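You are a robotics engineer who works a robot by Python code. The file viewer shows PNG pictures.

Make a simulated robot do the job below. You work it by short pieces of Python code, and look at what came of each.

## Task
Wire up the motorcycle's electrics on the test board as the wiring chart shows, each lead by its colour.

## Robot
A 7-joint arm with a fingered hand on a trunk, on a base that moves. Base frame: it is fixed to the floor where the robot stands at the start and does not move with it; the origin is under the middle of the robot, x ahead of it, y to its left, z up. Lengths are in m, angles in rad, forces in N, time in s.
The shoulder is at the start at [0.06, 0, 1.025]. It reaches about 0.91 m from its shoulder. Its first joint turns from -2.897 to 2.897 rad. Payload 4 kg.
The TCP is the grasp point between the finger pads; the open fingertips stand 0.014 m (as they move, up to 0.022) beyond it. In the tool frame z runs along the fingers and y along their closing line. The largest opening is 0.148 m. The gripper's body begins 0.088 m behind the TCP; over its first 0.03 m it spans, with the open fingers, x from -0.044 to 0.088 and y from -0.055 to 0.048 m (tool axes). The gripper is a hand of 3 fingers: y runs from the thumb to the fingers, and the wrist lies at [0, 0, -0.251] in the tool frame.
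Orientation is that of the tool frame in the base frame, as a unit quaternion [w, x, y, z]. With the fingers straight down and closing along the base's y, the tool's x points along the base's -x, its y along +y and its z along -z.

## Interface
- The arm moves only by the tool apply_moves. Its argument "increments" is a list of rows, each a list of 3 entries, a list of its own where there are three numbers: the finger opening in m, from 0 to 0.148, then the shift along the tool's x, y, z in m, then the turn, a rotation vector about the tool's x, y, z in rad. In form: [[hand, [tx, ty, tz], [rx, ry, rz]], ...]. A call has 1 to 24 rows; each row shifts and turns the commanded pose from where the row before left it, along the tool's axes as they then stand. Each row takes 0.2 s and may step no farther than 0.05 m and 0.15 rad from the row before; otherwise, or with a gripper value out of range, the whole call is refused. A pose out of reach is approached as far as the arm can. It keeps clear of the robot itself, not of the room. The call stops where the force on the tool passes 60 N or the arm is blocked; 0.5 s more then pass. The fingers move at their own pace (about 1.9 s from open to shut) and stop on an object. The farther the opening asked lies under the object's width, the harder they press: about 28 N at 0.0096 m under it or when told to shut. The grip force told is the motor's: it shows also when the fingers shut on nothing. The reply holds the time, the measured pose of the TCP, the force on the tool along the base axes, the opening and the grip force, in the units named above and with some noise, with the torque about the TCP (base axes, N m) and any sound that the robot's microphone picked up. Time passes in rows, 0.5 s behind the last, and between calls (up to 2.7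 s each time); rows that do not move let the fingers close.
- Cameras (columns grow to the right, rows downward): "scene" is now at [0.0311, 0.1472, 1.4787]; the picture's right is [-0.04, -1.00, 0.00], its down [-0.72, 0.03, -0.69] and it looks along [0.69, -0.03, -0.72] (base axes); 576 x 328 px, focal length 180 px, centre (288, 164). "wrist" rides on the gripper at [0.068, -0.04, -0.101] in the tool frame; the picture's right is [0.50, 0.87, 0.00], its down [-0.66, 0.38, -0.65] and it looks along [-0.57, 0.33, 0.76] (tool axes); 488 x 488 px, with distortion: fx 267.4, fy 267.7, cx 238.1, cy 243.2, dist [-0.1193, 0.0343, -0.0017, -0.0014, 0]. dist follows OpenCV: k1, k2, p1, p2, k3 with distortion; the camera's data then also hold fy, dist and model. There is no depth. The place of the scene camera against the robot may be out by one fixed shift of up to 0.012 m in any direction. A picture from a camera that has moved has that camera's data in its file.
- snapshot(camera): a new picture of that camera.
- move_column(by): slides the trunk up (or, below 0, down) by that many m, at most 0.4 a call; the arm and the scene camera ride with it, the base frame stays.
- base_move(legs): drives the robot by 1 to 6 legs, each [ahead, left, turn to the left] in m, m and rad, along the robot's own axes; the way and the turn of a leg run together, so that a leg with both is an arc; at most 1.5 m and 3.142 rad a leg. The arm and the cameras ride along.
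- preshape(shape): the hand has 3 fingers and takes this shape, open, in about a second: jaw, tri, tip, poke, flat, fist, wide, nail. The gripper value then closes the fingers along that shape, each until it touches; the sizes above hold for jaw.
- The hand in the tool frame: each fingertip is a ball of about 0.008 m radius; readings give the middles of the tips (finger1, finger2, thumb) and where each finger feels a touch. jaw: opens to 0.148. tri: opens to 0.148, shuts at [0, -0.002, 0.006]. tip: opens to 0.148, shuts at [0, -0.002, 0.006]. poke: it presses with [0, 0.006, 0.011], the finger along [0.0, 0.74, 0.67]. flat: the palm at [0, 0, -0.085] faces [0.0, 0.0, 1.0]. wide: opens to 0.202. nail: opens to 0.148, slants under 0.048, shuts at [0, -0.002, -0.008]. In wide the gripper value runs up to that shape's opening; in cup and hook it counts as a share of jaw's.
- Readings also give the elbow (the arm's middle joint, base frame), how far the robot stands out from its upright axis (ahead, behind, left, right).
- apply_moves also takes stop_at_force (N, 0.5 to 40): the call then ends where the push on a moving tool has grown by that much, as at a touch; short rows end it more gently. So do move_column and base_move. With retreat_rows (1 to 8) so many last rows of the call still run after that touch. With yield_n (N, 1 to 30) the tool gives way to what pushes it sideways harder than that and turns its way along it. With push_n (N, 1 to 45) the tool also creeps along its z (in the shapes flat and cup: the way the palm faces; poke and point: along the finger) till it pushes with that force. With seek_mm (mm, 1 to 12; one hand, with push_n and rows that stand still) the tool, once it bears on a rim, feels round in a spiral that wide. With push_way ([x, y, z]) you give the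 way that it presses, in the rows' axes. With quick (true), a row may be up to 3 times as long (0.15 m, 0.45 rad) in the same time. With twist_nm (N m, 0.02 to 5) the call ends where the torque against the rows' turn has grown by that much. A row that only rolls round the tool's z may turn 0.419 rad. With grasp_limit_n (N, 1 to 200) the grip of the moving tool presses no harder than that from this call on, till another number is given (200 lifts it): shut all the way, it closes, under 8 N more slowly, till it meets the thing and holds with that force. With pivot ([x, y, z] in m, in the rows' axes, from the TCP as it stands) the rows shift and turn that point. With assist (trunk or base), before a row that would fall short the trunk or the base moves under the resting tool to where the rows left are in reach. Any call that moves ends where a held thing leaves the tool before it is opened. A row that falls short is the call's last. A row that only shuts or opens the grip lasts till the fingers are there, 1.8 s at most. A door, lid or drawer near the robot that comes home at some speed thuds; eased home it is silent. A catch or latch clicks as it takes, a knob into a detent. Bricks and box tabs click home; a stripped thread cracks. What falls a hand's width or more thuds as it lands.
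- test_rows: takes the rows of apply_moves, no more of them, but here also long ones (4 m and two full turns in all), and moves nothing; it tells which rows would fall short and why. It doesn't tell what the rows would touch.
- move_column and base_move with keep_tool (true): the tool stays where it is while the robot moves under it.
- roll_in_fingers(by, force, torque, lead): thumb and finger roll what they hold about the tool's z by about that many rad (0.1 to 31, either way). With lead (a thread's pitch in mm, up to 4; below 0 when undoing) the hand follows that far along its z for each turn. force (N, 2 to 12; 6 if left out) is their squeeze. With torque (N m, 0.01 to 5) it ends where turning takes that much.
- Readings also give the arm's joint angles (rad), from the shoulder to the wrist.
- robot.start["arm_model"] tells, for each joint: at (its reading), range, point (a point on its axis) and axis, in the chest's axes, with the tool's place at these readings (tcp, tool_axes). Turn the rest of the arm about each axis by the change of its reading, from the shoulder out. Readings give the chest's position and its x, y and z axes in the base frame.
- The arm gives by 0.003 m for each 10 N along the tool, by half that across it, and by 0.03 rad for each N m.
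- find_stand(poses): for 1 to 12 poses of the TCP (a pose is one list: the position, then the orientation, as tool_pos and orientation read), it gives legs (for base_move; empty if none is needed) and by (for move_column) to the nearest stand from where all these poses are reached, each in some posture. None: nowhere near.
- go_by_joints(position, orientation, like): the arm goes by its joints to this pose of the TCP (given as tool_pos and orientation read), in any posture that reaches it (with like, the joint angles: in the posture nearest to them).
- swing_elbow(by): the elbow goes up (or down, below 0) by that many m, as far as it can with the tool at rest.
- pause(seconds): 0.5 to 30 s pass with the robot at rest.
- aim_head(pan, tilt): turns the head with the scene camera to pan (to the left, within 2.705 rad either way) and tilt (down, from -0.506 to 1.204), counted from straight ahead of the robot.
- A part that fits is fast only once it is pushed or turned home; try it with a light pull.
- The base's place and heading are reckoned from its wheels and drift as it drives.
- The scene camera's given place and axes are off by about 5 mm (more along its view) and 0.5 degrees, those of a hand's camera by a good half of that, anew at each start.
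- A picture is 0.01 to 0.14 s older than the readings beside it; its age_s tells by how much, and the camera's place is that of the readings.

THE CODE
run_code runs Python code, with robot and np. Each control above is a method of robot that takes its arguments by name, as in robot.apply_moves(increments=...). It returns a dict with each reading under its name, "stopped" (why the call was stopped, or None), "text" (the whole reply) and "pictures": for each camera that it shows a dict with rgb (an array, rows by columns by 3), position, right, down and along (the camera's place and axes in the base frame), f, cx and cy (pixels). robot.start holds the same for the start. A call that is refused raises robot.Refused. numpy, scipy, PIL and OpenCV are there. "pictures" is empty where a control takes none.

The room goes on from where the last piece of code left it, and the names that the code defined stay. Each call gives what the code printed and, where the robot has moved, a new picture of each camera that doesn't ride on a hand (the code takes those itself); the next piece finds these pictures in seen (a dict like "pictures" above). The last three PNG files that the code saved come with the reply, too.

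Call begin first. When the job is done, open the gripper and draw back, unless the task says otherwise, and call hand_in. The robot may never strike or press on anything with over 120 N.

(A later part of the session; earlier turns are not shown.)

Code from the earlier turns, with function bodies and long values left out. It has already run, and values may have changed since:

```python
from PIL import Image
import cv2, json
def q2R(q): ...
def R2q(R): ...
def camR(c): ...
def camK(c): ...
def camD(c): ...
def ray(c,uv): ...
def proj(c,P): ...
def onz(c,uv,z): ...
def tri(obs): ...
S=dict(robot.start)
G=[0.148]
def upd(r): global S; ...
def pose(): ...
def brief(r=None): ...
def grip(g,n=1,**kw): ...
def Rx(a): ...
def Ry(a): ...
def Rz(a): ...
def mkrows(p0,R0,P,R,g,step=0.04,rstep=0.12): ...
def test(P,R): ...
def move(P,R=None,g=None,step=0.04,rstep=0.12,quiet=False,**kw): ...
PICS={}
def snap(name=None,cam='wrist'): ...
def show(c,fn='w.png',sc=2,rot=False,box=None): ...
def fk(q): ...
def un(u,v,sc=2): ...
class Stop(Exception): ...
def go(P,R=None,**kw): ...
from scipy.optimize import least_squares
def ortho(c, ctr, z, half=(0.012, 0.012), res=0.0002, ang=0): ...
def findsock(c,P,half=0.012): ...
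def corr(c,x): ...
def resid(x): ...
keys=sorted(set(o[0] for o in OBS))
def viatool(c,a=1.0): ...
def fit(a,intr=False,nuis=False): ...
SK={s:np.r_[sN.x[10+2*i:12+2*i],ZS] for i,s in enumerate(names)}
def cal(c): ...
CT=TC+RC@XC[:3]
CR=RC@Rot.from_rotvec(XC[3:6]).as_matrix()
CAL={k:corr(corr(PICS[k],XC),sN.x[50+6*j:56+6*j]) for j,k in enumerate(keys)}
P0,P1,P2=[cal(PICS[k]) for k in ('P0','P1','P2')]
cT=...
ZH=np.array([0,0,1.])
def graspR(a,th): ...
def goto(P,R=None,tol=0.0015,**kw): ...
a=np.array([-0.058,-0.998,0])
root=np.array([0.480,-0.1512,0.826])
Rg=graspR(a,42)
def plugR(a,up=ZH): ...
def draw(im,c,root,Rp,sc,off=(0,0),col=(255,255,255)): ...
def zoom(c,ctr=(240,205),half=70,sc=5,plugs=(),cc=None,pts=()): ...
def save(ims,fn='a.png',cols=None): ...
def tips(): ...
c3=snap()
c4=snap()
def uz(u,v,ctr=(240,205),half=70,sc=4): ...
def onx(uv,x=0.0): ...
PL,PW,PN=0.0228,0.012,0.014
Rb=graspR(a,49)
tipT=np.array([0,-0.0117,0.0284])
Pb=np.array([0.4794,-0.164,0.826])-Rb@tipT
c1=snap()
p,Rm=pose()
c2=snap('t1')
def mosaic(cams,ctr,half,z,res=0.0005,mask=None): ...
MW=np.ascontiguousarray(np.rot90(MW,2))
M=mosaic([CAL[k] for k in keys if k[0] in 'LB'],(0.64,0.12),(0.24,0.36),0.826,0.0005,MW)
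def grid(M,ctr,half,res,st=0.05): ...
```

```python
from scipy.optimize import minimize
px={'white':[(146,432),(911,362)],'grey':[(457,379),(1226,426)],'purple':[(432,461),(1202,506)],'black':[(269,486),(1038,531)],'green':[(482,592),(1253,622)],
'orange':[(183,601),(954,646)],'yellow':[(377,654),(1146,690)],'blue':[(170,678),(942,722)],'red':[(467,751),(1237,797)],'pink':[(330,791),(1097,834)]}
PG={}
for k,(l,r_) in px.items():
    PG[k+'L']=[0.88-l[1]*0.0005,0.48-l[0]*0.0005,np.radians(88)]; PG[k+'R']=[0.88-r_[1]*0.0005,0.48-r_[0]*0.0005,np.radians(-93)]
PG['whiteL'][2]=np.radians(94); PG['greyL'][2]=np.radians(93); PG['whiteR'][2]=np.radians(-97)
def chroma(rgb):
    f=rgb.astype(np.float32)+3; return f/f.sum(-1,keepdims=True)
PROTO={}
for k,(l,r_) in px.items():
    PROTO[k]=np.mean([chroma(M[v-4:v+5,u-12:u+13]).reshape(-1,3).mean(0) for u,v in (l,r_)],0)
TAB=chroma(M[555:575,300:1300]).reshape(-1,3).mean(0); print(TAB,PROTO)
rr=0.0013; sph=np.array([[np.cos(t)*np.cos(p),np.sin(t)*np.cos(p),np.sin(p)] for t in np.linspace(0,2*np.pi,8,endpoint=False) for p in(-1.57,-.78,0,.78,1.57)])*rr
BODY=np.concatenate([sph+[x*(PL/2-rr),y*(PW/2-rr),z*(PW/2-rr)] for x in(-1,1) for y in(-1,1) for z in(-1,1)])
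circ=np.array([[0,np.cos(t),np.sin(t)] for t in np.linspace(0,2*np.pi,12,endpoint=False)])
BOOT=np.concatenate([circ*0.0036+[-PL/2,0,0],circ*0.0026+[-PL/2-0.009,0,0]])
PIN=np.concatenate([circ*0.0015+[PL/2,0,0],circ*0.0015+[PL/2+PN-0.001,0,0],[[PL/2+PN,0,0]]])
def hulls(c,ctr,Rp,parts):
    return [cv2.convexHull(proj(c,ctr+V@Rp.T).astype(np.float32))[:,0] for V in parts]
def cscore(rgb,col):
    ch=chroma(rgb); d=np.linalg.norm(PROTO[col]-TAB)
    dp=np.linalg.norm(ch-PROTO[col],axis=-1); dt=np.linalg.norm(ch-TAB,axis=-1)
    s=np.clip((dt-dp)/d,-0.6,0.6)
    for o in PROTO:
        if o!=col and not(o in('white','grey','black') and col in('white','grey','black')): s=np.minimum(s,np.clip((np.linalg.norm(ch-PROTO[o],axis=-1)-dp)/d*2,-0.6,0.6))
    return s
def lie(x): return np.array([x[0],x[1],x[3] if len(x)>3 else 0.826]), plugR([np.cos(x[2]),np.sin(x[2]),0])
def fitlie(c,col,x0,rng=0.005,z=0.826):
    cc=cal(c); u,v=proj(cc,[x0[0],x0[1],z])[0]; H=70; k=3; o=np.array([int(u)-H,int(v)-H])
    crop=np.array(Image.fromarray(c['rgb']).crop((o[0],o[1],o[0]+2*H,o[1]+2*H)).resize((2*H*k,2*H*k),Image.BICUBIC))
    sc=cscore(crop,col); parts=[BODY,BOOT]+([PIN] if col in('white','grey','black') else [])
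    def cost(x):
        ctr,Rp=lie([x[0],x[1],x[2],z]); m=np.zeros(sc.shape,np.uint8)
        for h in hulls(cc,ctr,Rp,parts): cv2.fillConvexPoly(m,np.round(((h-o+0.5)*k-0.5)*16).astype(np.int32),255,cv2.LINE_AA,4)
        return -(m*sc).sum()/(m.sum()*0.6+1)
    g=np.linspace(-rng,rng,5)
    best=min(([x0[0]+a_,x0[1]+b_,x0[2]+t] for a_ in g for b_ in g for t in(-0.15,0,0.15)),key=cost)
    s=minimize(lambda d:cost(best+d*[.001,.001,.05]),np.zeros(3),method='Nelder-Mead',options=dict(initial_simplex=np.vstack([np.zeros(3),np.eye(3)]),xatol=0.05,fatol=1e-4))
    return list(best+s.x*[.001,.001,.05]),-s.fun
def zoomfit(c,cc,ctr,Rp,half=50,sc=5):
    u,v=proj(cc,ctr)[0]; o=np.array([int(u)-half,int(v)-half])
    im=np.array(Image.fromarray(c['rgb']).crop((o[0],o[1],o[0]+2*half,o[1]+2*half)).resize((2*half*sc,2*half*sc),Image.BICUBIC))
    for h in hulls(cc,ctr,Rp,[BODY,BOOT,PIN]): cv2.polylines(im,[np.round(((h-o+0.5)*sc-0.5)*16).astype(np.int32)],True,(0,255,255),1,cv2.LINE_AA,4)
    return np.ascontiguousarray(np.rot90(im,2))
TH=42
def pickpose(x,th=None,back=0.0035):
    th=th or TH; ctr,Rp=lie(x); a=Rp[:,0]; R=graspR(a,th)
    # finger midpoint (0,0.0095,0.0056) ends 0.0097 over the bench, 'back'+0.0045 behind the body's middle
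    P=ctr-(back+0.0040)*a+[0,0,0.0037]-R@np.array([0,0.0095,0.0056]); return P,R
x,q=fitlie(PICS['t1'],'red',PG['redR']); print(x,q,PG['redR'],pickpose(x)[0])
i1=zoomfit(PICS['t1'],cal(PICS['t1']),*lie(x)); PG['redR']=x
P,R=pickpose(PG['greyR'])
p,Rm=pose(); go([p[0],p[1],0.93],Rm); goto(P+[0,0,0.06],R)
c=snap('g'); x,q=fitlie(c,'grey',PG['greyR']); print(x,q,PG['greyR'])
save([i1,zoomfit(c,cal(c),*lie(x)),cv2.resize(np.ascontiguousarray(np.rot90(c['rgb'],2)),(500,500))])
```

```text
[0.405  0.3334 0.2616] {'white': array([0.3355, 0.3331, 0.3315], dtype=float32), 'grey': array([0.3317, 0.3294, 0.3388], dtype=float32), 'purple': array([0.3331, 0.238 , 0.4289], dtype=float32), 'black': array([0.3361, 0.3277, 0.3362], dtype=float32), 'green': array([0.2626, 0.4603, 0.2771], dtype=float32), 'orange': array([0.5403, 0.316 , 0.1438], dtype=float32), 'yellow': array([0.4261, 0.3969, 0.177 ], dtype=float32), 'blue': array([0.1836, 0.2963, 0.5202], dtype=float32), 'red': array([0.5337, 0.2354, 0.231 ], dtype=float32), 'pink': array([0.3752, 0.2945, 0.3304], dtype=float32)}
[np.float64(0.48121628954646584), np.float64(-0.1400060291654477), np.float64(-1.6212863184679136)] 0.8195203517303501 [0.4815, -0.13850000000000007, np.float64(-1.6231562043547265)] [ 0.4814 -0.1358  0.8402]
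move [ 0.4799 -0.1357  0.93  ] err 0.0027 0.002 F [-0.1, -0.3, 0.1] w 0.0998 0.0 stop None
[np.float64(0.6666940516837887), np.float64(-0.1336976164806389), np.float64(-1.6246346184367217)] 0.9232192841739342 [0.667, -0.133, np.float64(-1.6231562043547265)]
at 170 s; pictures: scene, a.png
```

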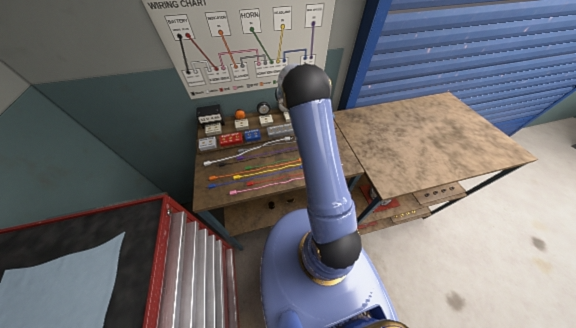

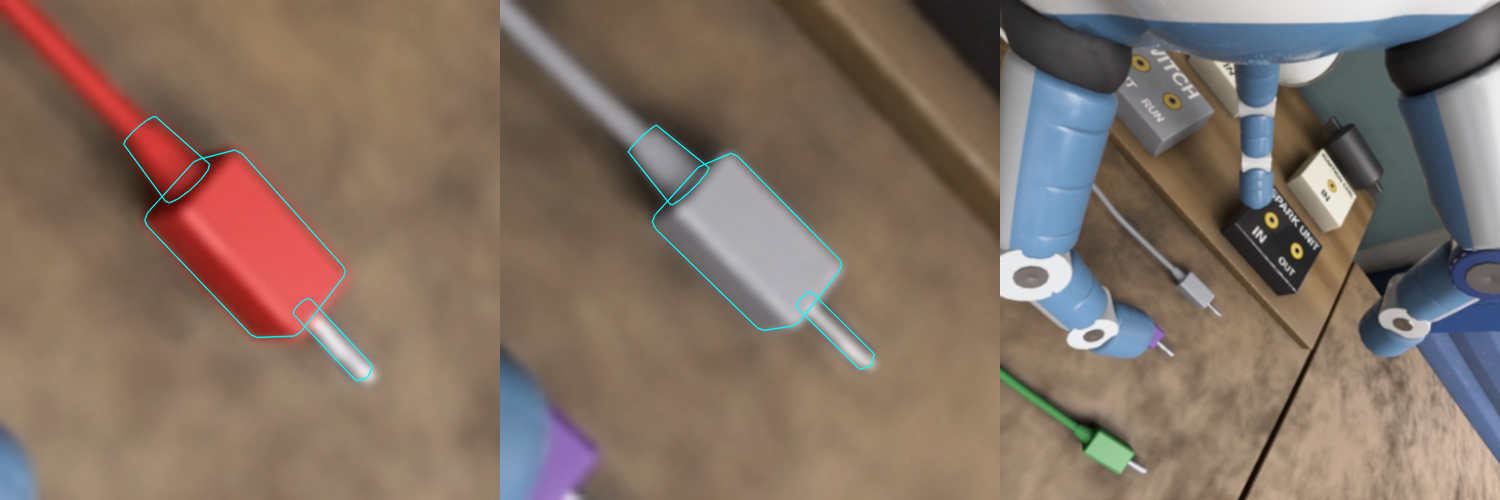

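```python
PL=0.0235
BODY=np.concatenate([sph+[x_*(PL/2-rr),y_*(PW/2-rr),z_*(PW/2-rr)] for x_ in(-1,1) for y_ in(-1,1) for z_ in(-1,1)])
BOOT=np.concatenate([circ*0.0036+[-PL/2,0,0],circ*0.0026+[-PL/2-0.0085,0,0]])
PIN=np.concatenate([circ*0.0015+[PL/2,0,0],circ*0.0015+[PL/2+PN-0.001,0,0],[[PL/2+PN,0,0]]])
def ticks(im,st=50):
    im=im.copy()
    for k in range(0,im.shape[1],st):
        cv2.line(im,(k,0),(k,6),(255,255,255),1); cv2.line(im,(0,k),(6,k),(255,255,255),1)
    return im
def pick(x,th=None,op=0.024,back=0.0035):
    P,R=pickpose(x,th,back)
    grip(op,grasp_limit_n=12); grip(op,3)
    goto(P+[0,0,0.016],R,step=0.015)
    r=move(P+[0,0,-0.003],R,step=0.002,stop_at_force=3,quiet=True) if False else upd(robot.apply_moves(increments=mkrows(*pose(),P+[0,0,-0.003],R,op,0.002),stop_at_force=3))
    dz=pose()[0]-P; print('down: off',dz,'touch',S.get('touch'),S['stopped'] is not None)
    c1=snap()
    if dz[2]>0.003: 
        save([zoom(c1,sc=4)]); raise Stop('stopped high')
    grip(0.010,1,grasp_limit_n=12); grip(0.0,2); tips()
    p,Rm=pose(); move(p+[0,0,0.02],Rm,step=0.005,quiet=True)
    grip(0.0,4,grasp_limit_n=28)
    move(p+[0,0,0.05],Rm,step=0.01,quiet=True); tips()
    c2=snap('held'); return c1,c2
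PG['greyR']=x
c1,c2=pick(x)
save([zoom(c1,sc=4),zoom(c2,sc=4)])
```

```text
down: off [-0.0002 -0.001   0.0069] touch [None, [-0.0313, 0.0234, -0.0021], None] True
Traceback (most recent call last):
  File "code28", line 26, in <module>
    c1,c2=pick(x)
          ~~~~^^^
  File "code28", line 19, in pick
    save([zoom(c1,sc=4)]); raise Stop('stopped high')
                           ^^^^^^^^^^^^^^^^^^^^^^^^^^
Stop: stopped high
at 177 s; pictures: scene, a.png
```

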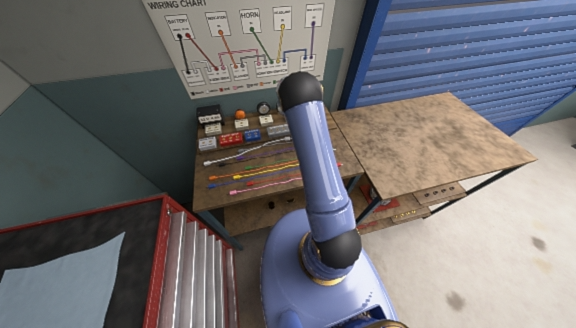

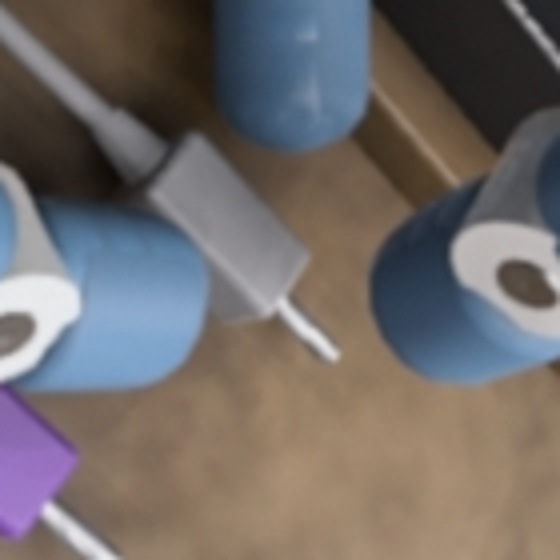

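```python
def pick(x,th=None,op=0.022,back=0.0035,off=(0,0),maxhi=0.003,lift=0.05):
    P,R=pickpose(x,th,back); P=P+[off[0],off[1],0]
    grip(op,grasp_limit_n=12); grip(op,3)
    goto(P+[0,0,0.016],R,step=0.015)
    r=upd(robot.apply_moves(increments=mkrows(*pose(),P+[0,0,-0.004],R,op,0.002),stop_at_force=3))
    dz=pose()[0]-P; print('down: off',dz,'touch',S.get('touch'),S['stopped'] is not None)
    c1=snap()
    if dz[2]>maxhi: 
        save([zoom(c1,sc=4)]); raise Stop('stopped high')
    grip(0.010,1,grasp_limit_n=12); grip(0.0,2); tips()
    p,Rm=pose(); move(p+[0,0,0.02],Rm,step=0.005,quiet=True)
    grip(0.0,4,grasp_limit_n=28)
    move(p+[0,0,lift],Rm,step=0.01,quiet=True); tips()
    c2=snap('held'); return c1,c2
p,Rm=pose(); move(p+[0,0,0.012],Rm)
c1,c2=pick(x,op=0.02,off=(-0.004,0))
save([zoom(c1,sc=4),zoom(c2,sc=4)])
```

```text
move [ 0.6667 -0.1305  0.8591] err 0.0025 0.000 F [0.0, 0.3, 0.3] w 0.0233 0.0 stop None
down: off [-0.     -0.0005  0.0049] touch [[0.0298, 0.0227, -0.0022], None, None] True
Traceback (most recent call last):
  File "code29", line 17, in <module>
    c1,c2=pick(x,op=0.02,off=(-0.004,0))
          ~~~~^^^^^^^^^^^^^^^^^^^^^^^^^^
  File "code29", line 10, in pick
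    save([zoom(c1,sc=4)]); raise Stop('stopped high')
                           ^^^^^^^^^^^^^^^^^^^^^^^^^^
Stop: stopped high
at 183 s; pictures: scene, a.png
```

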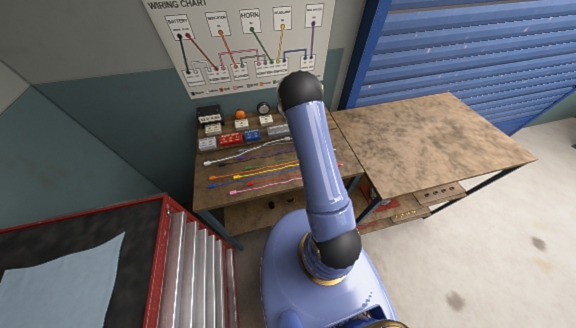

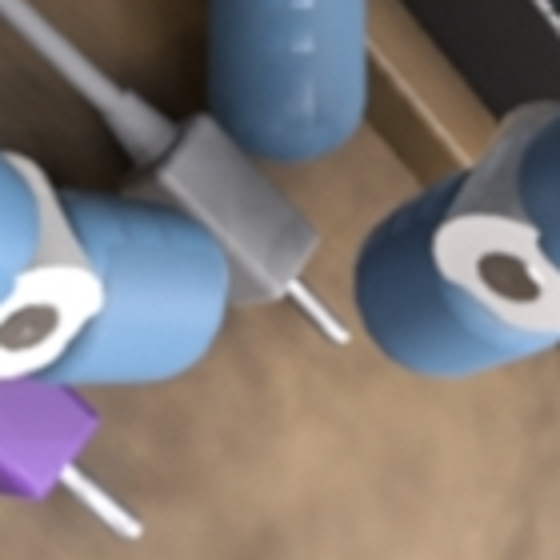

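```python
p,Rm=pose(); move(p+[0,0,0.014],Rm)
c1,c2=pick(x,th=38,op=0.015,off=(-0.0015,0))
save([zoom(c1,sc=4),zoom(c2,sc=4)])
```

```text
move [ 0.6629 -0.13    0.8591] err 0.0011 0.000 F [0.8, 0.4, -0.5] w 0.0184 0.1 stop None
down: off [-0.0003 -0.0003  0.002 ] touch [[0.0066, 0.0078, 0.0063], [-0.0333, 0.0204, -0.0028], None] True
w 0.0124 ff 12.5 tips [[0.0108, 0.0023, 0.004], [-0.0115, 0.003, 0.0037], [0.0004, -0.0051, 0.001]] touch [[0.005, 0.0029, 0.0047], [-0.0061, 0.003, 0.0051], None] F [-0.1, -0.2, 0.5]
w 0.0126 ff 28.0 tips [[0.0092, -0.002, 0.0031], [-0.0081, 0.0034, 0.002], [0.0003, -0.0013, -0.0009]] touch [[0.0052, -0.0014, 0.0068], None, None] F [-0.3, -0.3, 0.0]
at 194 s; pictures: scene, a.png
```

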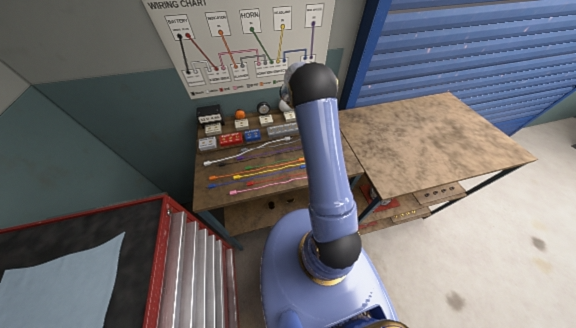

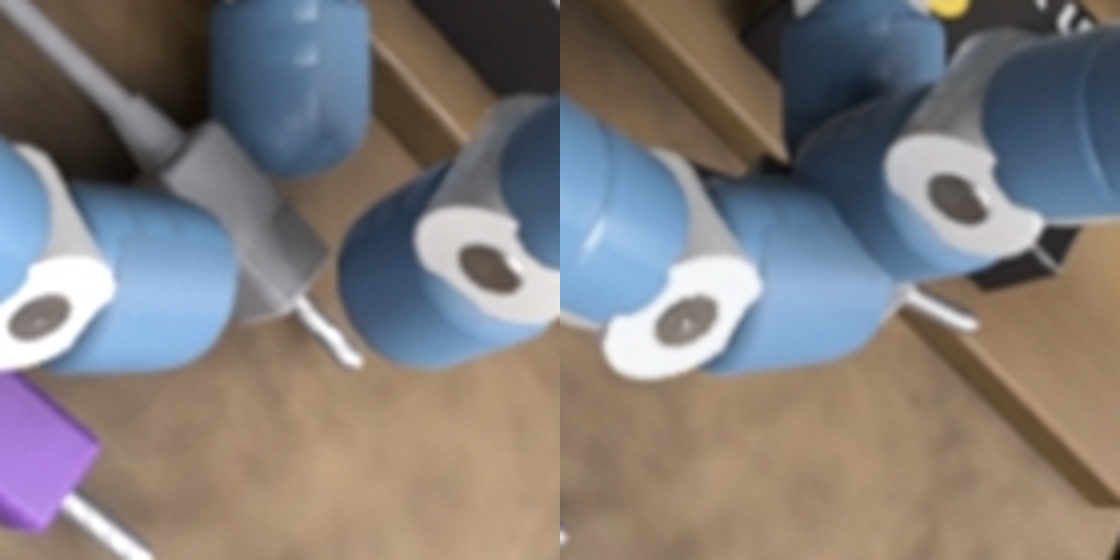

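```python
p,Rm=pose()
move([p[0],p[1],0.853],Rm,step=0.01); tips(); c1=snap()
move([p[0]-0.012,p[1]-0.05,0.853],Rm,step=0.005); tips(); c2=snap()
r=move([p[0]-0.012,p[1]-0.05,0.838],Rm,step=0.002,stop_at_force=3); tips()
grip(0.024,grasp_limit_n=12); c3=snap()
p,Rm=pose(); go(p+[0,0,0.06],Rm,step=0.01); grip(0.1); c4=snap('g')
save([zoom(c,sc=3) for c in (c1,c2,c3)]+[cv2.resize(np.ascontiguousarray(np.rot90(c4['rgb'],2)),(420,420))])
```

```text
move [ 0.6644 -0.1316  0.853 ] err 0.0023 0.004 F [0.6, -1.0, 0.0] w 0.0126 27.7 stop None
w 0.0126 ff 27.7 tips [[0.0092, -0.002, 0.0031], [-0.0081, 0.0034, 0.002], [0.0003, -0.0013, -0.0009]] touch [[0.005, -0.0014, 0.0052], None, None] F [0.6, -1.0, 0.0]
move [ 0.6524 -0.1816  0.853 ] err 0.0445 0.002 F [0.6, 0.0, -0.4] w 0.0126 27.8 stop stopped in row 3: the held thing left the tool; the commanded pose is now the measured one
w 0.0126 ff 27.8 tips [[0.0092, -0.002, 0.0031], [-0.0081, 0.0034, 0.002], [0.0003, -0.0013, -0.0009]] touch [[0.005, -0.0014, 0.0058], None, None] F [0.6, 0.0, -0.4]
move [ 0.6524 -0.1816  0.838 ] err 0.0101 0.002 F [0.6, 0.2, 0.5] w 0.0126 27.9 stop stopped in row 21: the force on the tool changed by as much as was asked; the commanded pose now lies on the row's line, as far along as the tool got
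w 0.0126 ff 27.9 tips [[0.0092, -0.002, 0.0031], [-0.0081, 0.0034, 0.002], [0.0003, -0.0013, -0.0009]] touch [[0.0048, -0.0011, 0.006], None, None] F [0.6, 0.2, 0.5]
move [ 0.6551 -0.1729  0.9024] err 0.0025 0.003 F [0.0, 0.2, 0.3] w 0.0241 0.1 stop None
at 206 s; pictures: scene, a.png
```

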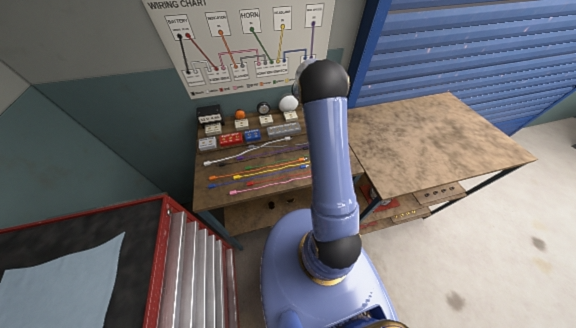

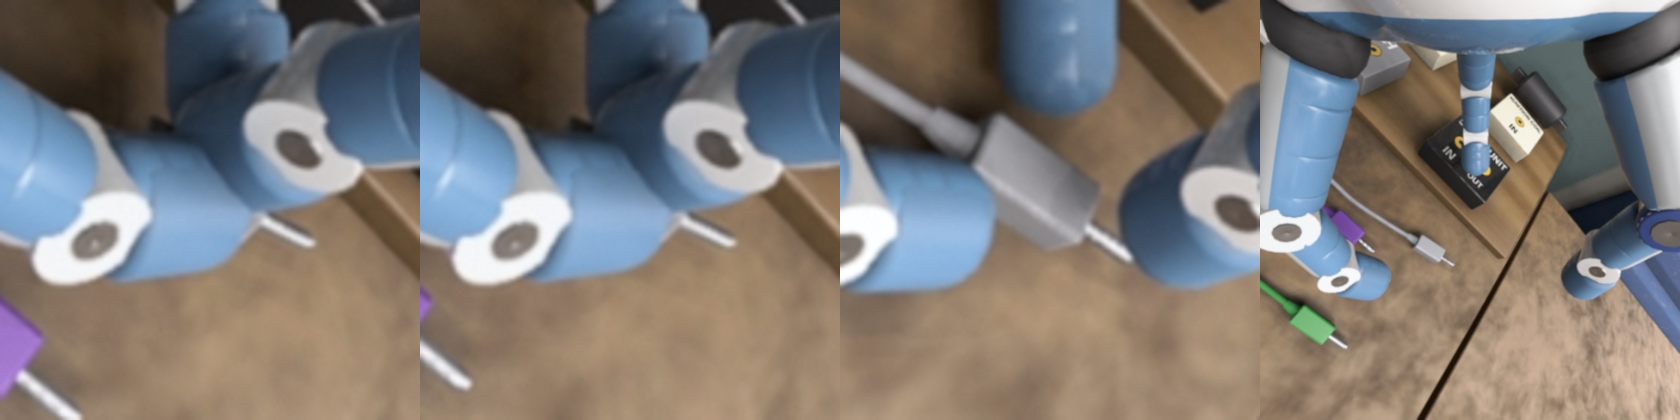

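```python
def look(col,x,h=0.06,rng=0.005,th=None,z=0.826):
    P,R=pickpose(x,th)
    goto(P+[0,0,h],R,g=0.1,tol=0.004); 
    if abs(S['gripper_width']-0.1)>0.004: grip(0.1)
    c=snap('look'); x2,q=fitlie(c,col,x,rng,z); print('fit',col,np.round(x2[:2],4),'yaw %.1f'%np.degrees(x2[2]),'q %.2f'%q)
    return x2,q,c
def full(c,n=500): return cv2.resize(np.ascontiguousarray(np.rot90(c['rgb'],2)),(n,n),interpolation=cv2.INTER_CUBIC)
def rel(d,step=0.01,**kw):
    p,Rm=pose(); return upd(robot.apply_moves(increments=mkrows(p,Rm,p+np.array(d,float),Rm,G[0],step),**kw))
TH=45
def pick(x,th=None,op=0.022,back=0.0035,off=(0,0),maxhi=0.002,lift=0.05,press=0.0025):
    P,R=pickpose(x,th,back); P=P+[off[0],off[1],0]
    grip(op,grasp_limit_n=12); grip(op,3)
    goto(P+[0,0,0.016],R,step=0.015)
    r=upd(robot.apply_moves(increments=mkrows(*pose(),P+[0,0,-0.004],R,op,0.002),stop_at_force=3))
    dz=pose()[0]-P; print('down: off',dz,'touch',S.get('touch'),S['stopped'] is not None)
    c1=snap()
    if dz[2]>maxhi: 
        save([zoom(c1,sc=4)]); raise Stop('stopped high')
    rel([0,0,-press],0.0015); print('pressed',S['force'])
    grip(0.010,1,grasp_limit_n=12); grip(0.0,2); tips()
    if S.get('touch') is None or any(t is None for t in S['touch']):
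        save([zoom(c1,sc=4),zoom(snap(),sc=4)]); raise Stop('not all fingers touch')
    rel([0,0,0.02],0.005); tips()
    grip(0.0,4,grasp_limit_n=GF)
    rel([0,0,lift-0.02]); tips()
    c2=snap('held'); return c1,c2
GF=22
x,q=fitlie(c4,'grey',[0.655,-0.177,np.radians(-80)],0.008); print(x,q)
x,q,c=look('grey',x); i1=zoomfit(c,cal(c),*lie(x),half=56)
c1,c2=pick(x)
save([i1,zoom(c1,sc=4),zoom(c2,sc=4)])
```

```text
[np.float64(0.6531960817717545), np.float64(-0.17841149432605918), np.float64(-1.450612496937229)] 0.9181390249992926
fit grey [ 0.653  -0.1784] yaw -83.4 q 0.91
down: off [-0.0008  0.0019 -0.0007] touch [[0.0126, 0.0121, 0.0152], [-0.0127, 0.0114, 0.0147], None] True
pressed [0.6, 1.3, 6.3]
w 0.0138 ff 12.2 tips [[0.0105, 0.0026, 0.0038], [-0.0111, 0.0044, 0.0042], [0.0, -0.0071, 0.0023]] touch [[0.0058, 0.0028, 0.0041], [-0.006, 0.0027, 0.0037], [-0.0005, -0.0018, 0.0056]] F [0.5, 0.1, 0.0]
w 0.0134 ff 11.7 tips [[0.011, 0.0033, 0.0035], [-0.0111, 0.0044, 0.0042], [0.0002, -0.0057, 0.0014]] touch [[0.0059, 0.0045, 0.0046], [-0.0059, 0.0053, 0.004], [-0.0001, -0.0022, 0.0061]] F [0.5, 0.0, 0.1]
w 0.0124 ff 22.1 tips [[0.011, 0.0033, 0.0035], [-0.01, 0.0044, 0.0038], [-0.0004, -0.003, 0.0005]] touch [[0.0058, 0.0037, 0.0041], [-0.0064, 0.0039, 0.004], [0.0007, 0.0002, 0.005]] F [0.1, 0.4, -0.7]
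at 221 s; pictures: scene, a.png
```

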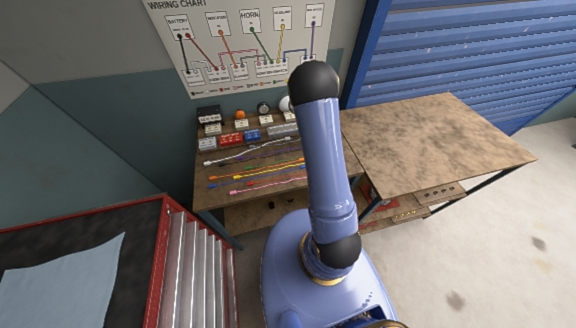

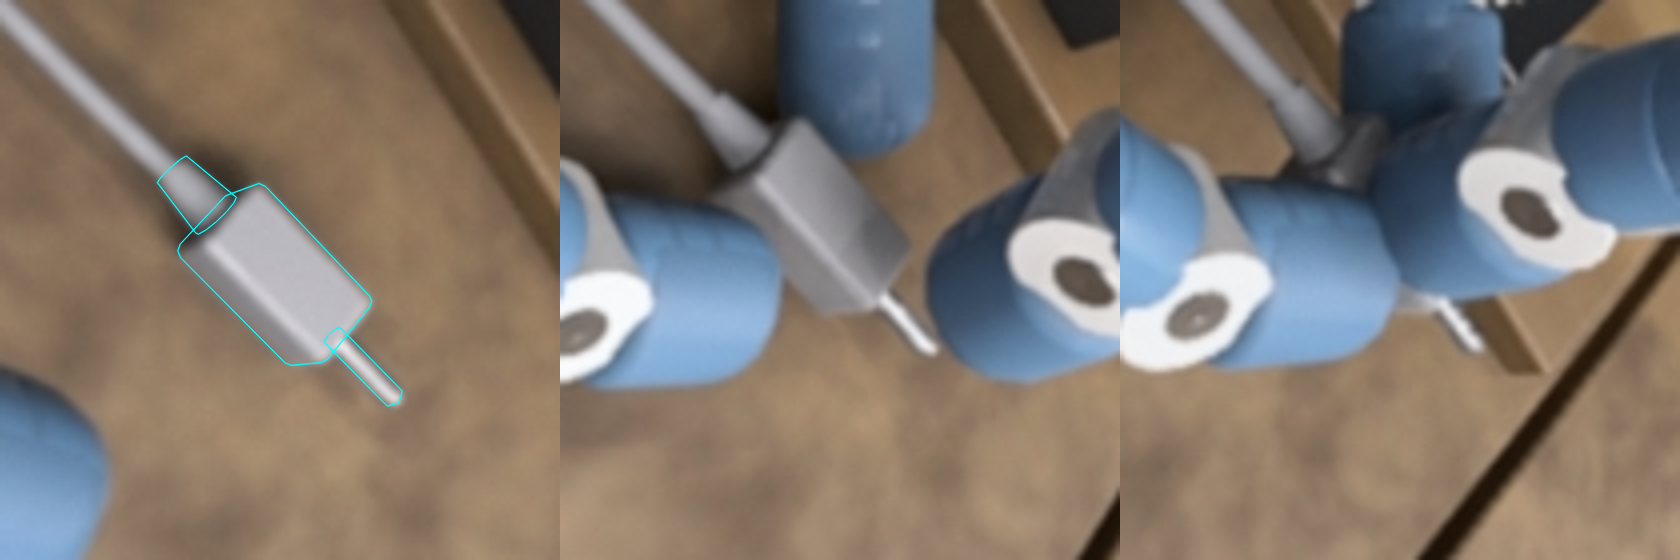

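```python
def inhand(tip_,boot_,x=0.0,**kw):
    t=onx(uz(*tip_,**kw),x); b=onx(uz(*boot_,**kw),x); d=t-b
    al=np.degrees(np.arctan2(-d[1],d[2])); print('tip',t,'len %.4f'%np.linalg.norm(d),'angle %.1f'%al); return t,al
def insR(az,al):
    h=np.array([np.cos(np.radians(az)),np.sin(np.radians(az)),0]); t=np.radians(al)
    z=-ZH*np.cos(t)-h*np.sin(t); y=-h*np.cos(t)+ZH*np.sin(t)
    return np.stack([np.cross(y,z),y,z],1)
tipT,al=inhand((361,351),(168,95))
AZ=176.7
Ri=insR(AZ,al); Pi=SK['turn']-Ri@tipT
p,Rm=pose()
go([p[0]+0.01,p[1]+0.05,0.94],Rm,step=0.02)
go(Pi+[-0.01,0,0.08],Ri,step=0.02,rstep=0.1); tips()
goto(Pi+[0,0,0.03],Ri,step=0.015); tips()
c=snap('hover'); save([full(c,700),zoom(c,sc=5)])
print(S['joint angles'])
```

```text
tip [ 0.     -0.0116  0.0295] len 0.0449 angle 37.8
move [ 0.6619 -0.1244  0.94  ] err 0.0023 0.000 F [-0.4, -0.9, 0.0] w 0.0128 22.4 stop None
move [0.727  0.0594 0.9645] err 0.0023 0.008 F [-0.1, -0.8, 0.6] w 0.0125 22.1 stop None
w 0.0125 ff 22.1 tips [[0.011, 0.0033, 0.0035], [-0.01, 0.0044, 0.0038], [-0.0003, -0.0046, 0.0016]] touch [[0.0061, 0.0046, 0.0032], [-0.0063, 0.0043, 0.004], [0.0, 0.0003, 0.0051]] F [-0.1, -0.8, 0.6]
w 0.0125 ff 22.1 tips [[0.011, 0.0033, 0.0035], [-0.0094, 0.0036, 0.0027], [-0.0003, -0.0046, 0.0016]] touch [[0.0056, 0.0043, 0.0039], [-0.0058, 0.0043, 0.0044], [0.0004, -0.0001, 0.007]] F [-0.2, -0.7, -0.2]
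[-0.086, 0.386, -0.112, 1.991, 0.059, 0.103, 0.0]
at 230 s; pictures: scene, a.png
```

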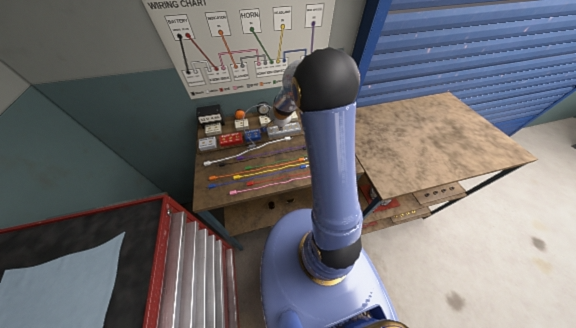

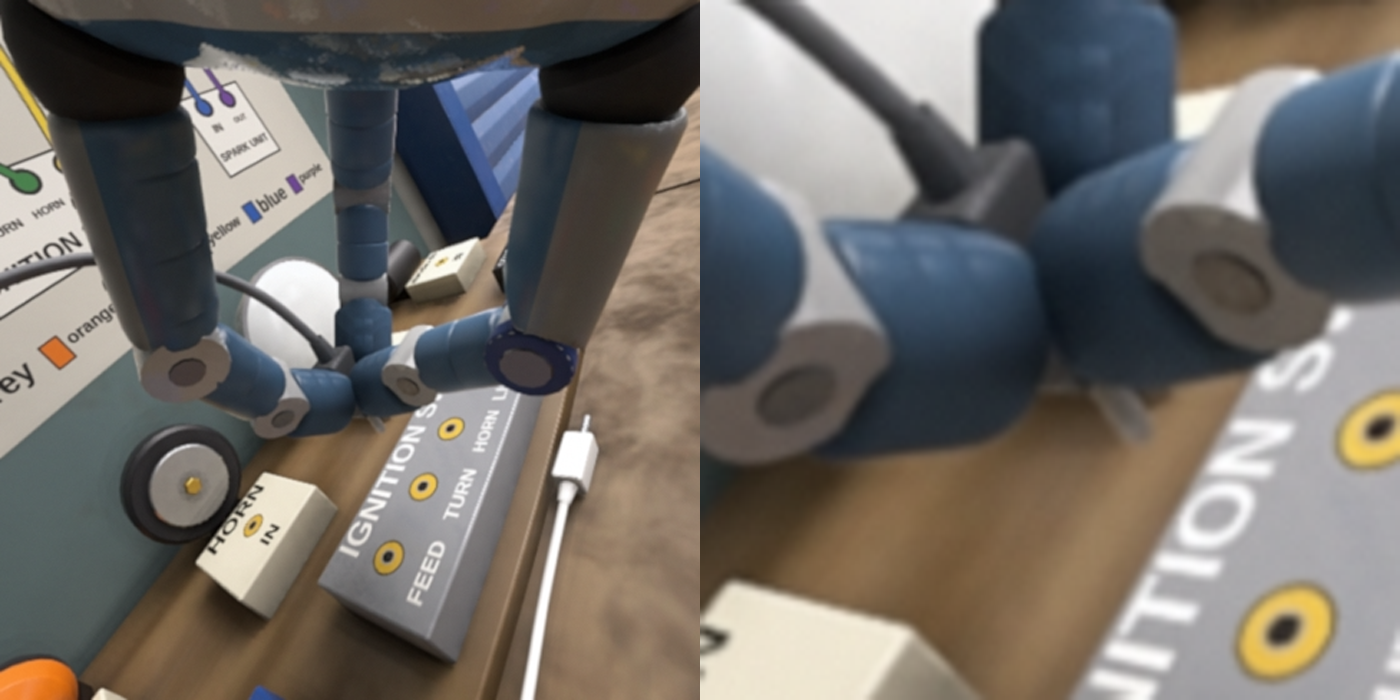

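```python
USED=set()
def pnp(c,verbose=True,thr=0.85):
    cc=cal(c); ob=[]
    for s,P in SK.items():
        if s in USED or np.linalg.norm(P-cc['position'])>0.33 or (P-cc['position'])@cc['along']<0.03: continue
        o=findsock(cc,P,0.0105)
        if o is not None and o[1]>thr: ob.append((s,o[0]))
    if not ob: 
        print('no sockets seen'); return cc
    Ps=np.array([SK[s] for s,_ in ob]); uv=np.array([u for _,u in ob])
    f=lambda x: np.r_[((proj(corr(cc,x),Ps)-uv)/0.15).ravel(),x[:3]/0.0006,x[3:]/0.0015]
    s=least_squares(f,np.zeros(6),loss='soft_l1',x_scale=0.001)
    if verbose: print('pnp',[s_ for s_,_ in ob],'dx mm',np.round(s.x[:3]*1000,1),'res %.2f'%(np.abs(s.fun[:-6]).max()*0.15))
    return corr(cc,s.x)
def toolof(cc):
    R=camR(cc)@CR.T; return np.array(cc['position'])-R@CT,R
def relpose(cc,P,R,step=0.01,**kw):
    p,Rm=toolof(cc); return upd(robot.apply_moves(increments=mkrows(p,Rm,P,R,G[0],step),**kw))
tipT,al=inhand((443,437),(212,122),sc=5)
Ri=insR(AZ,al); Pi=SK['turn']-Ri@tipT
cc=pnp(c); relpose(cc,Pi+[0,0,0.004],Ri)
c=snap(); cc=pnp(c); p,Rm=toolof(cc); print('tip-sock',p+Rm@tipT-SK['turn']); tips()
save([zoom(c,ctr=(225,190),half=40,sc=9,cc=cc,pts=[SK['turn'],p+Rm@tipT])])
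```

```text
tip [ 0.     -0.0106  0.03  ] len 0.0443 angle 36.5
pnp ['horn', 'feed', 'turn', 'shorn'] dx mm [ 0.   0.2 -0.3] res 0.11
pnp ['horn', 'feed', 'turn', 'run'] dx mm [-0.4  0.1 -0.1] res 0.19
tip-sock [-0.0012 -0.0007  0.0036]
w 0.0121 ff 22.2 tips [[0.011, 0.0033, 0.0035], [-0.0094, 0.0036, 0.0027], [-0.0003, -0.0046, 0.0016]] touch [[0.0064, 0.0042, 0.0042], [-0.0053, 0.0036, 0.0034], [0.0003, 0.0, 0.0058]] F [0.1, -0.5, -1.0]
at 231 s; pictures: scene, a.png
```

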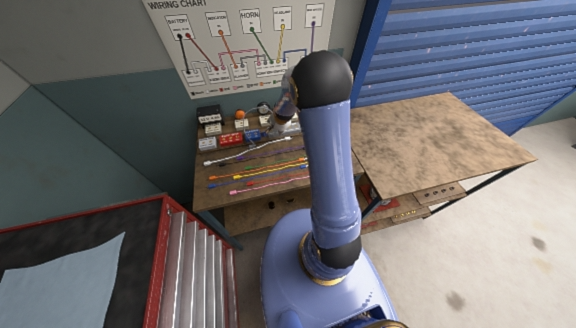

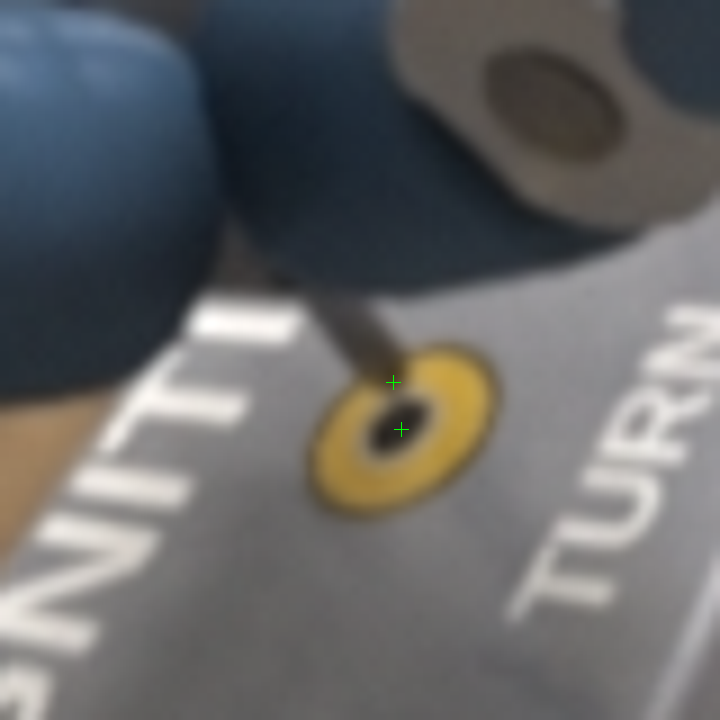

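```python
def state(sock,show_=True):
    c=snap(); cc=pnp(c,False); p,Rm=toolof(cc); e=p+Rm@tipT-SK[sock]
    print('tip-sock mm',np.round(e*1000,1),'F',S['force'],'mean',S.get('mean force'),'stop',(S['stopped'] or '')[:60], [l for l in S['text'].split('\n') if 'sound' in l or 'heard' in l or 'click' in l])
    return e,zoom(c,ctr=(225,190),half=40,sc=5,cc=cc,pts=[SK[sock],p+Rm@tipT]),cc
ims=[]
relpose(cc,Pi+[0,0,0.003],Ri); e,im,cc=state('turn'); ims.append(im)
rel([-e[0],-e[1],-0.007],0.001,stop_at_force=3); e,im,cc=state('turn'); ims.append(im); tips()
save(ims)
```

```text
tip-sock mm [0.1 0.1 3.4] F [0.7, -0.2, 0.6] mean None stop  []
tip-sock mm [-0.2  0.4 -2.9] F [0.2, -0.6, 2.9] mean None stop  []
w 0.0119 ff 21.6 tips [[0.011, 0.0033, 0.0035], [-0.0094, 0.0036, 0.0027], [-0.0003, -0.0046, 0.0016]] touch [[0.0064, 0.0036, 0.0038], [-0.0064, 0.0047, 0.0043], [0.0003, 0.0, 0.0062]] F [0.2, -0.6, 2.9]
at 233 s; pictures: scene, a.png
```

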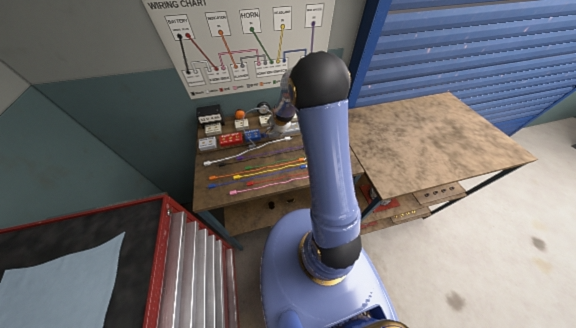

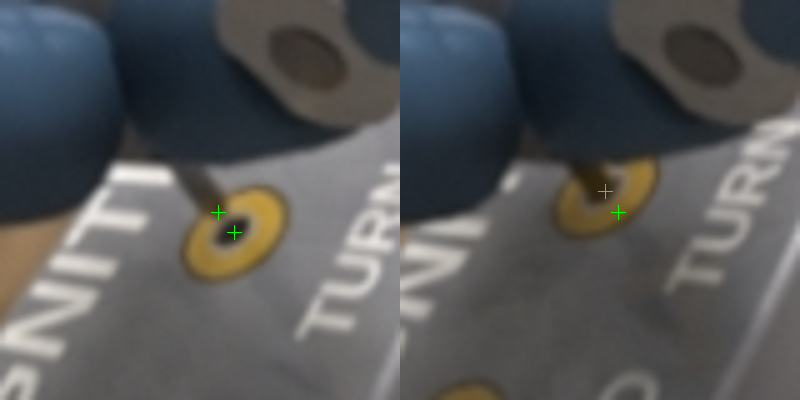

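```python
ims=[]
for i in range(6):
    rel([0,0,-0.002],0.001); e,im,cc=state('turn'); ims.append(im); tips()
    if S['force'][2]>14: break
save(ims,cols=3)
```

```text
tip-sock mm [-0.9  0.3 -3.8] F [-0.3, 0.2, 2.7] mean None stop  []
w 0.0119 ff 21.6 tips [[0.011, 0.0033, 0.0035], [-0.0094, 0.0036, 0.0027], [-0.0003, -0.0046, 0.0016]] touch [[0.0064, 0.0044, 0.0039], [-0.005, 0.0043, 0.0039], [-0.0008, 0.0007, 0.0059]] F [-0.3, 0.2, 2.7]
tip-sock mm [-0.3  0.3 -6.7] F [-0.8, 0.5, 2.9] mean None stop  []
w 0.0119 ff 22.3 tips [[0.011, 0.0033, 0.0035], [-0.0094, 0.0036, 0.0027], [-0.0003, -0.0046, 0.0016]] touch [[0.0055, 0.0032, 0.0037], [-0.0062, 0.0035, 0.0033], [-0.0003, -0.0001, 0.0058]] F [-0.8, 0.5, 2.9]
tip-sock mm [-0.3  0.2 -7.6] F [-1.2, -0.4, 4.6] mean None stop  []
w 0.0118 ff 21.6 tips [[0.011, 0.0033, 0.0035], [-0.0099, 0.0033, 0.0044], [-0.0003, -0.0046, 0.0016]] touch [[0.0056, 0.004, 0.0039], [-0.0064, 0.0031, 0.0048], [-0.0004, -0.0003, 0.0053]] F [-1.2, -0.4, 4.6]
tip-sock mm [-0.9  0.2 -8.6] F [-0.3, -0.5, 7.0] mean None stop  []
w 0.0118 ff 21.7 tips [[0.011, 0.0033, 0.0035], [-0.0099, 0.0033, 0.0044], [-0.0003, -0.0046, 0.0016]] touch [[0.005, 0.0039, 0.0039], [-0.0058, 0.0041, 0.0039], [0.0003, 0.0002, 0.0053]] F [-0.3, -0.5, 7.0]
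tip-sock mm [-0.8  0.7 -9. ] F [-1.0, -1.3, 8.4] mean None stop  []
w 0.0118 ff 21.8 tips [[0.011, 0.0033, 0.0035], [-0.0095, 0.0052, 0.0042], [-0.0003, -0.0046, 0.0016]] touch [[0.0065, 0.0046, 0.0036], [-0.0059, 0.0041, 0.0041], [-0.0001, -0.0004, 0.0051]] F [-1.0, -1.3, 8.4]
tip-sock mm [ -0.6   0.6 -10.3] F [-0.6, -1.1, 9.8] mean None stop  []
w 0.0118 ff 21.9 tips [[0.011, 0.0033, 0.0035], [-0.0095, 0.0052, 0.0042], [-0.0003, -0.0046, 0.0016]] touch [[0.0056, 0.0045, 0.0033], [-0.006, 0.0052, 0.0047], [-0.0004, 0.0, 0.0051]] F [-0.6, -1.1, 9.8]
at 238 s; pictures: scene, a.png
```

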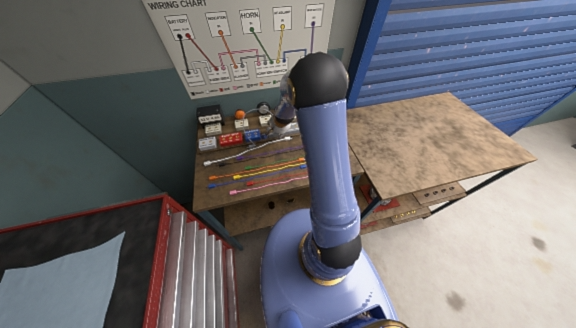

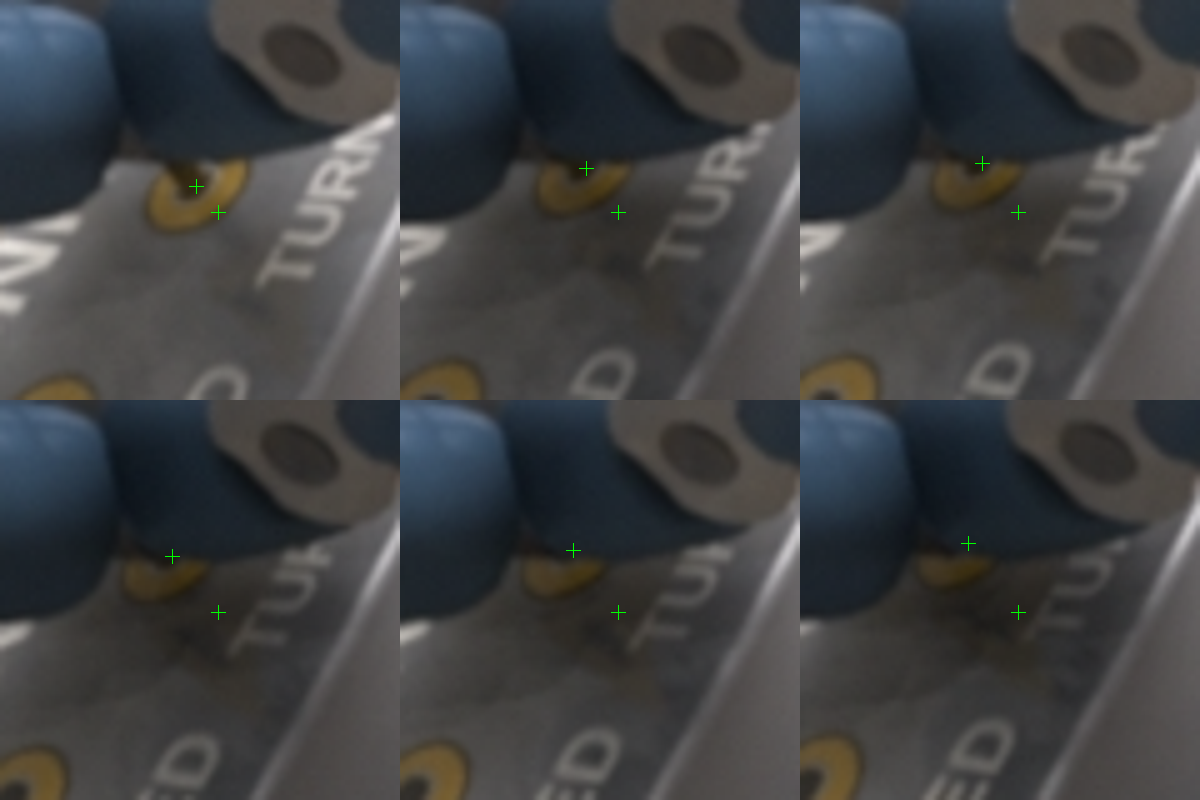

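```python
ims=[]
for i in range(6):
    rel([0,0,-0.002],0.001); e,im,cc=state('turn'); ims.append(im); tips()
    if S['force'][2]>20: break
save(ims,cols=3); print(S['text'])
```

```text
tip-sock mm [ -0.5   0.3 -13.1] F [-1.3, 0.2, 8.5] mean None stop  ['heard: snap']
w 0.0114 ff 22.2 tips [[0.011, 0.0033, 0.0035], [-0.0095, 0.0052, 0.0042], [-0.0003, -0.0046, 0.0016]] touch [[0.006, 0.0045, 0.0037], [-0.0064, 0.0041, 0.0043], [-0.0002, 0.0002, 0.0049]] F [-1.3, 0.2, 8.5]
tip-sock mm [ -0.7   0.1 -14.4] F [0.4, -0.8, 11.2] mean None stop  []
w 0.0114 ff 22.3 tips [[0.0107, 0.0048, 0.0045], [-0.0095, 0.0052, 0.0042], [-0.0003, -0.0046, 0.0016]] touch [[0.0053, 0.0046, 0.0044], [-0.0059, 0.0043, 0.004], [0.0001, 0.0006, 0.0056]] F [0.4, -0.8, 11.2]
tip-sock mm [ -0.7  -0.1 -14.9] F [-1.8, -0.4, 14.5] mean None stop  []
w 0.0119 ff 22.1 tips [[0.0107, 0.0048, 0.0045], [-0.0095, 0.0052, 0.0042], [-0.0002, -0.004, 0.0015]] touch [[0.0055, 0.0048, 0.0044], [-0.0053, 0.0049, 0.0047], [-0.0001, 0.0012, 0.0063]] F [-1.8, -0.4, 14.5]
tip-sock mm [ -0.9   0.  -15.3] F [-2.7, 0.4, 16.0] mean None stop  []
w 0.0116 ff 22.1 tips [[0.0107, 0.0048, 0.0045], [-0.0095, 0.0052, 0.0042], [-0.0002, -0.004, 0.0015]] touch [[0.0061, 0.0059, 0.0043], [-0.0057, 0.0054, 0.004], [-0.0004, 0.0005, 0.0052]] F [-2.7, 0.4, 16.0]
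tip-sock mm [ -0.6   0.1 -17.6] F [-1.0, -0.3, 15.2] mean None stop  []
w 0.0143 ff 21.5 tips [[0.0114, 0.0043, 0.0032], [-0.0104, 0.0043, 0.0031], [0.0005, -0.0005, -0.0011]] touch [[0.0062, 0.0042, 0.0028], [-0.0066, 0.0044, 0.0026], [-0.001, 0.0017, 0.0047]] F [-1.0, -0.3, 15.2]
tip-sock mm [ -0.9  -0.1 -19.2] F [-3.2, -0.4, 17.2] mean None stop  []
w 0.0144 ff 22.1 tips [[0.0114, 0.0043, 0.0032], [-0.0104, 0.0043, 0.0031], [0.0001, -0.0005, -0.0017]] touch [[0.006, 0.0033, 0.0029], [-0.006, 0.0034, 0.0034], [0.0, 0.0014, 0.0051]] F [-3.2, -0.4, 17.2]
time: 243.7
tool_pos: [0.7351, 0.0589, 0.8655]
orientation: [0.23, 0.689, 0.652, 0.217]
force: [-3.2, -0.4, 17.2]
moment: [0.0, -0.04, -0.03]
gripper_width: 0.0144
finger_force: 22.1
shape: jaw
fingertips: [[0.0114, 0.0043, 0.0032], [-0.0104, 0.0043, 0.0031], [0.0001, -0.0005, -0.0017]]
touch: [[0.006, 0.0033, 0.0029], [-0.006, 0.0034, 0.0034], [0.0, 0.0014, 0.0051]]
joint angles: [-0.049, 0.496, -0.068, 2.007, 0.061, -0.003, -0.009]
elbow: [0.3629, 0.0785, 1.3025]
joints allow a turn about the tool's z of: [4.538, -4.712]
trunk travel left (down, up): [-0.459, 0.131]
robot x, y, heading: [0.1125, 0.0702, -0.003]
stands out: [0.645, 0.35, 0.319, 0.298]
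chest position: [0.1108, 0.0716, 1.0236]
chest axes: [[1.0, -0.0006, 0.0015], [0.0006, 1.0, -0.0001], [-0.0015, 0.0001, 1.0]]
head pan, tilt: [-0.3, 0.948]
at 244 s; pictures: scene, a.png
```

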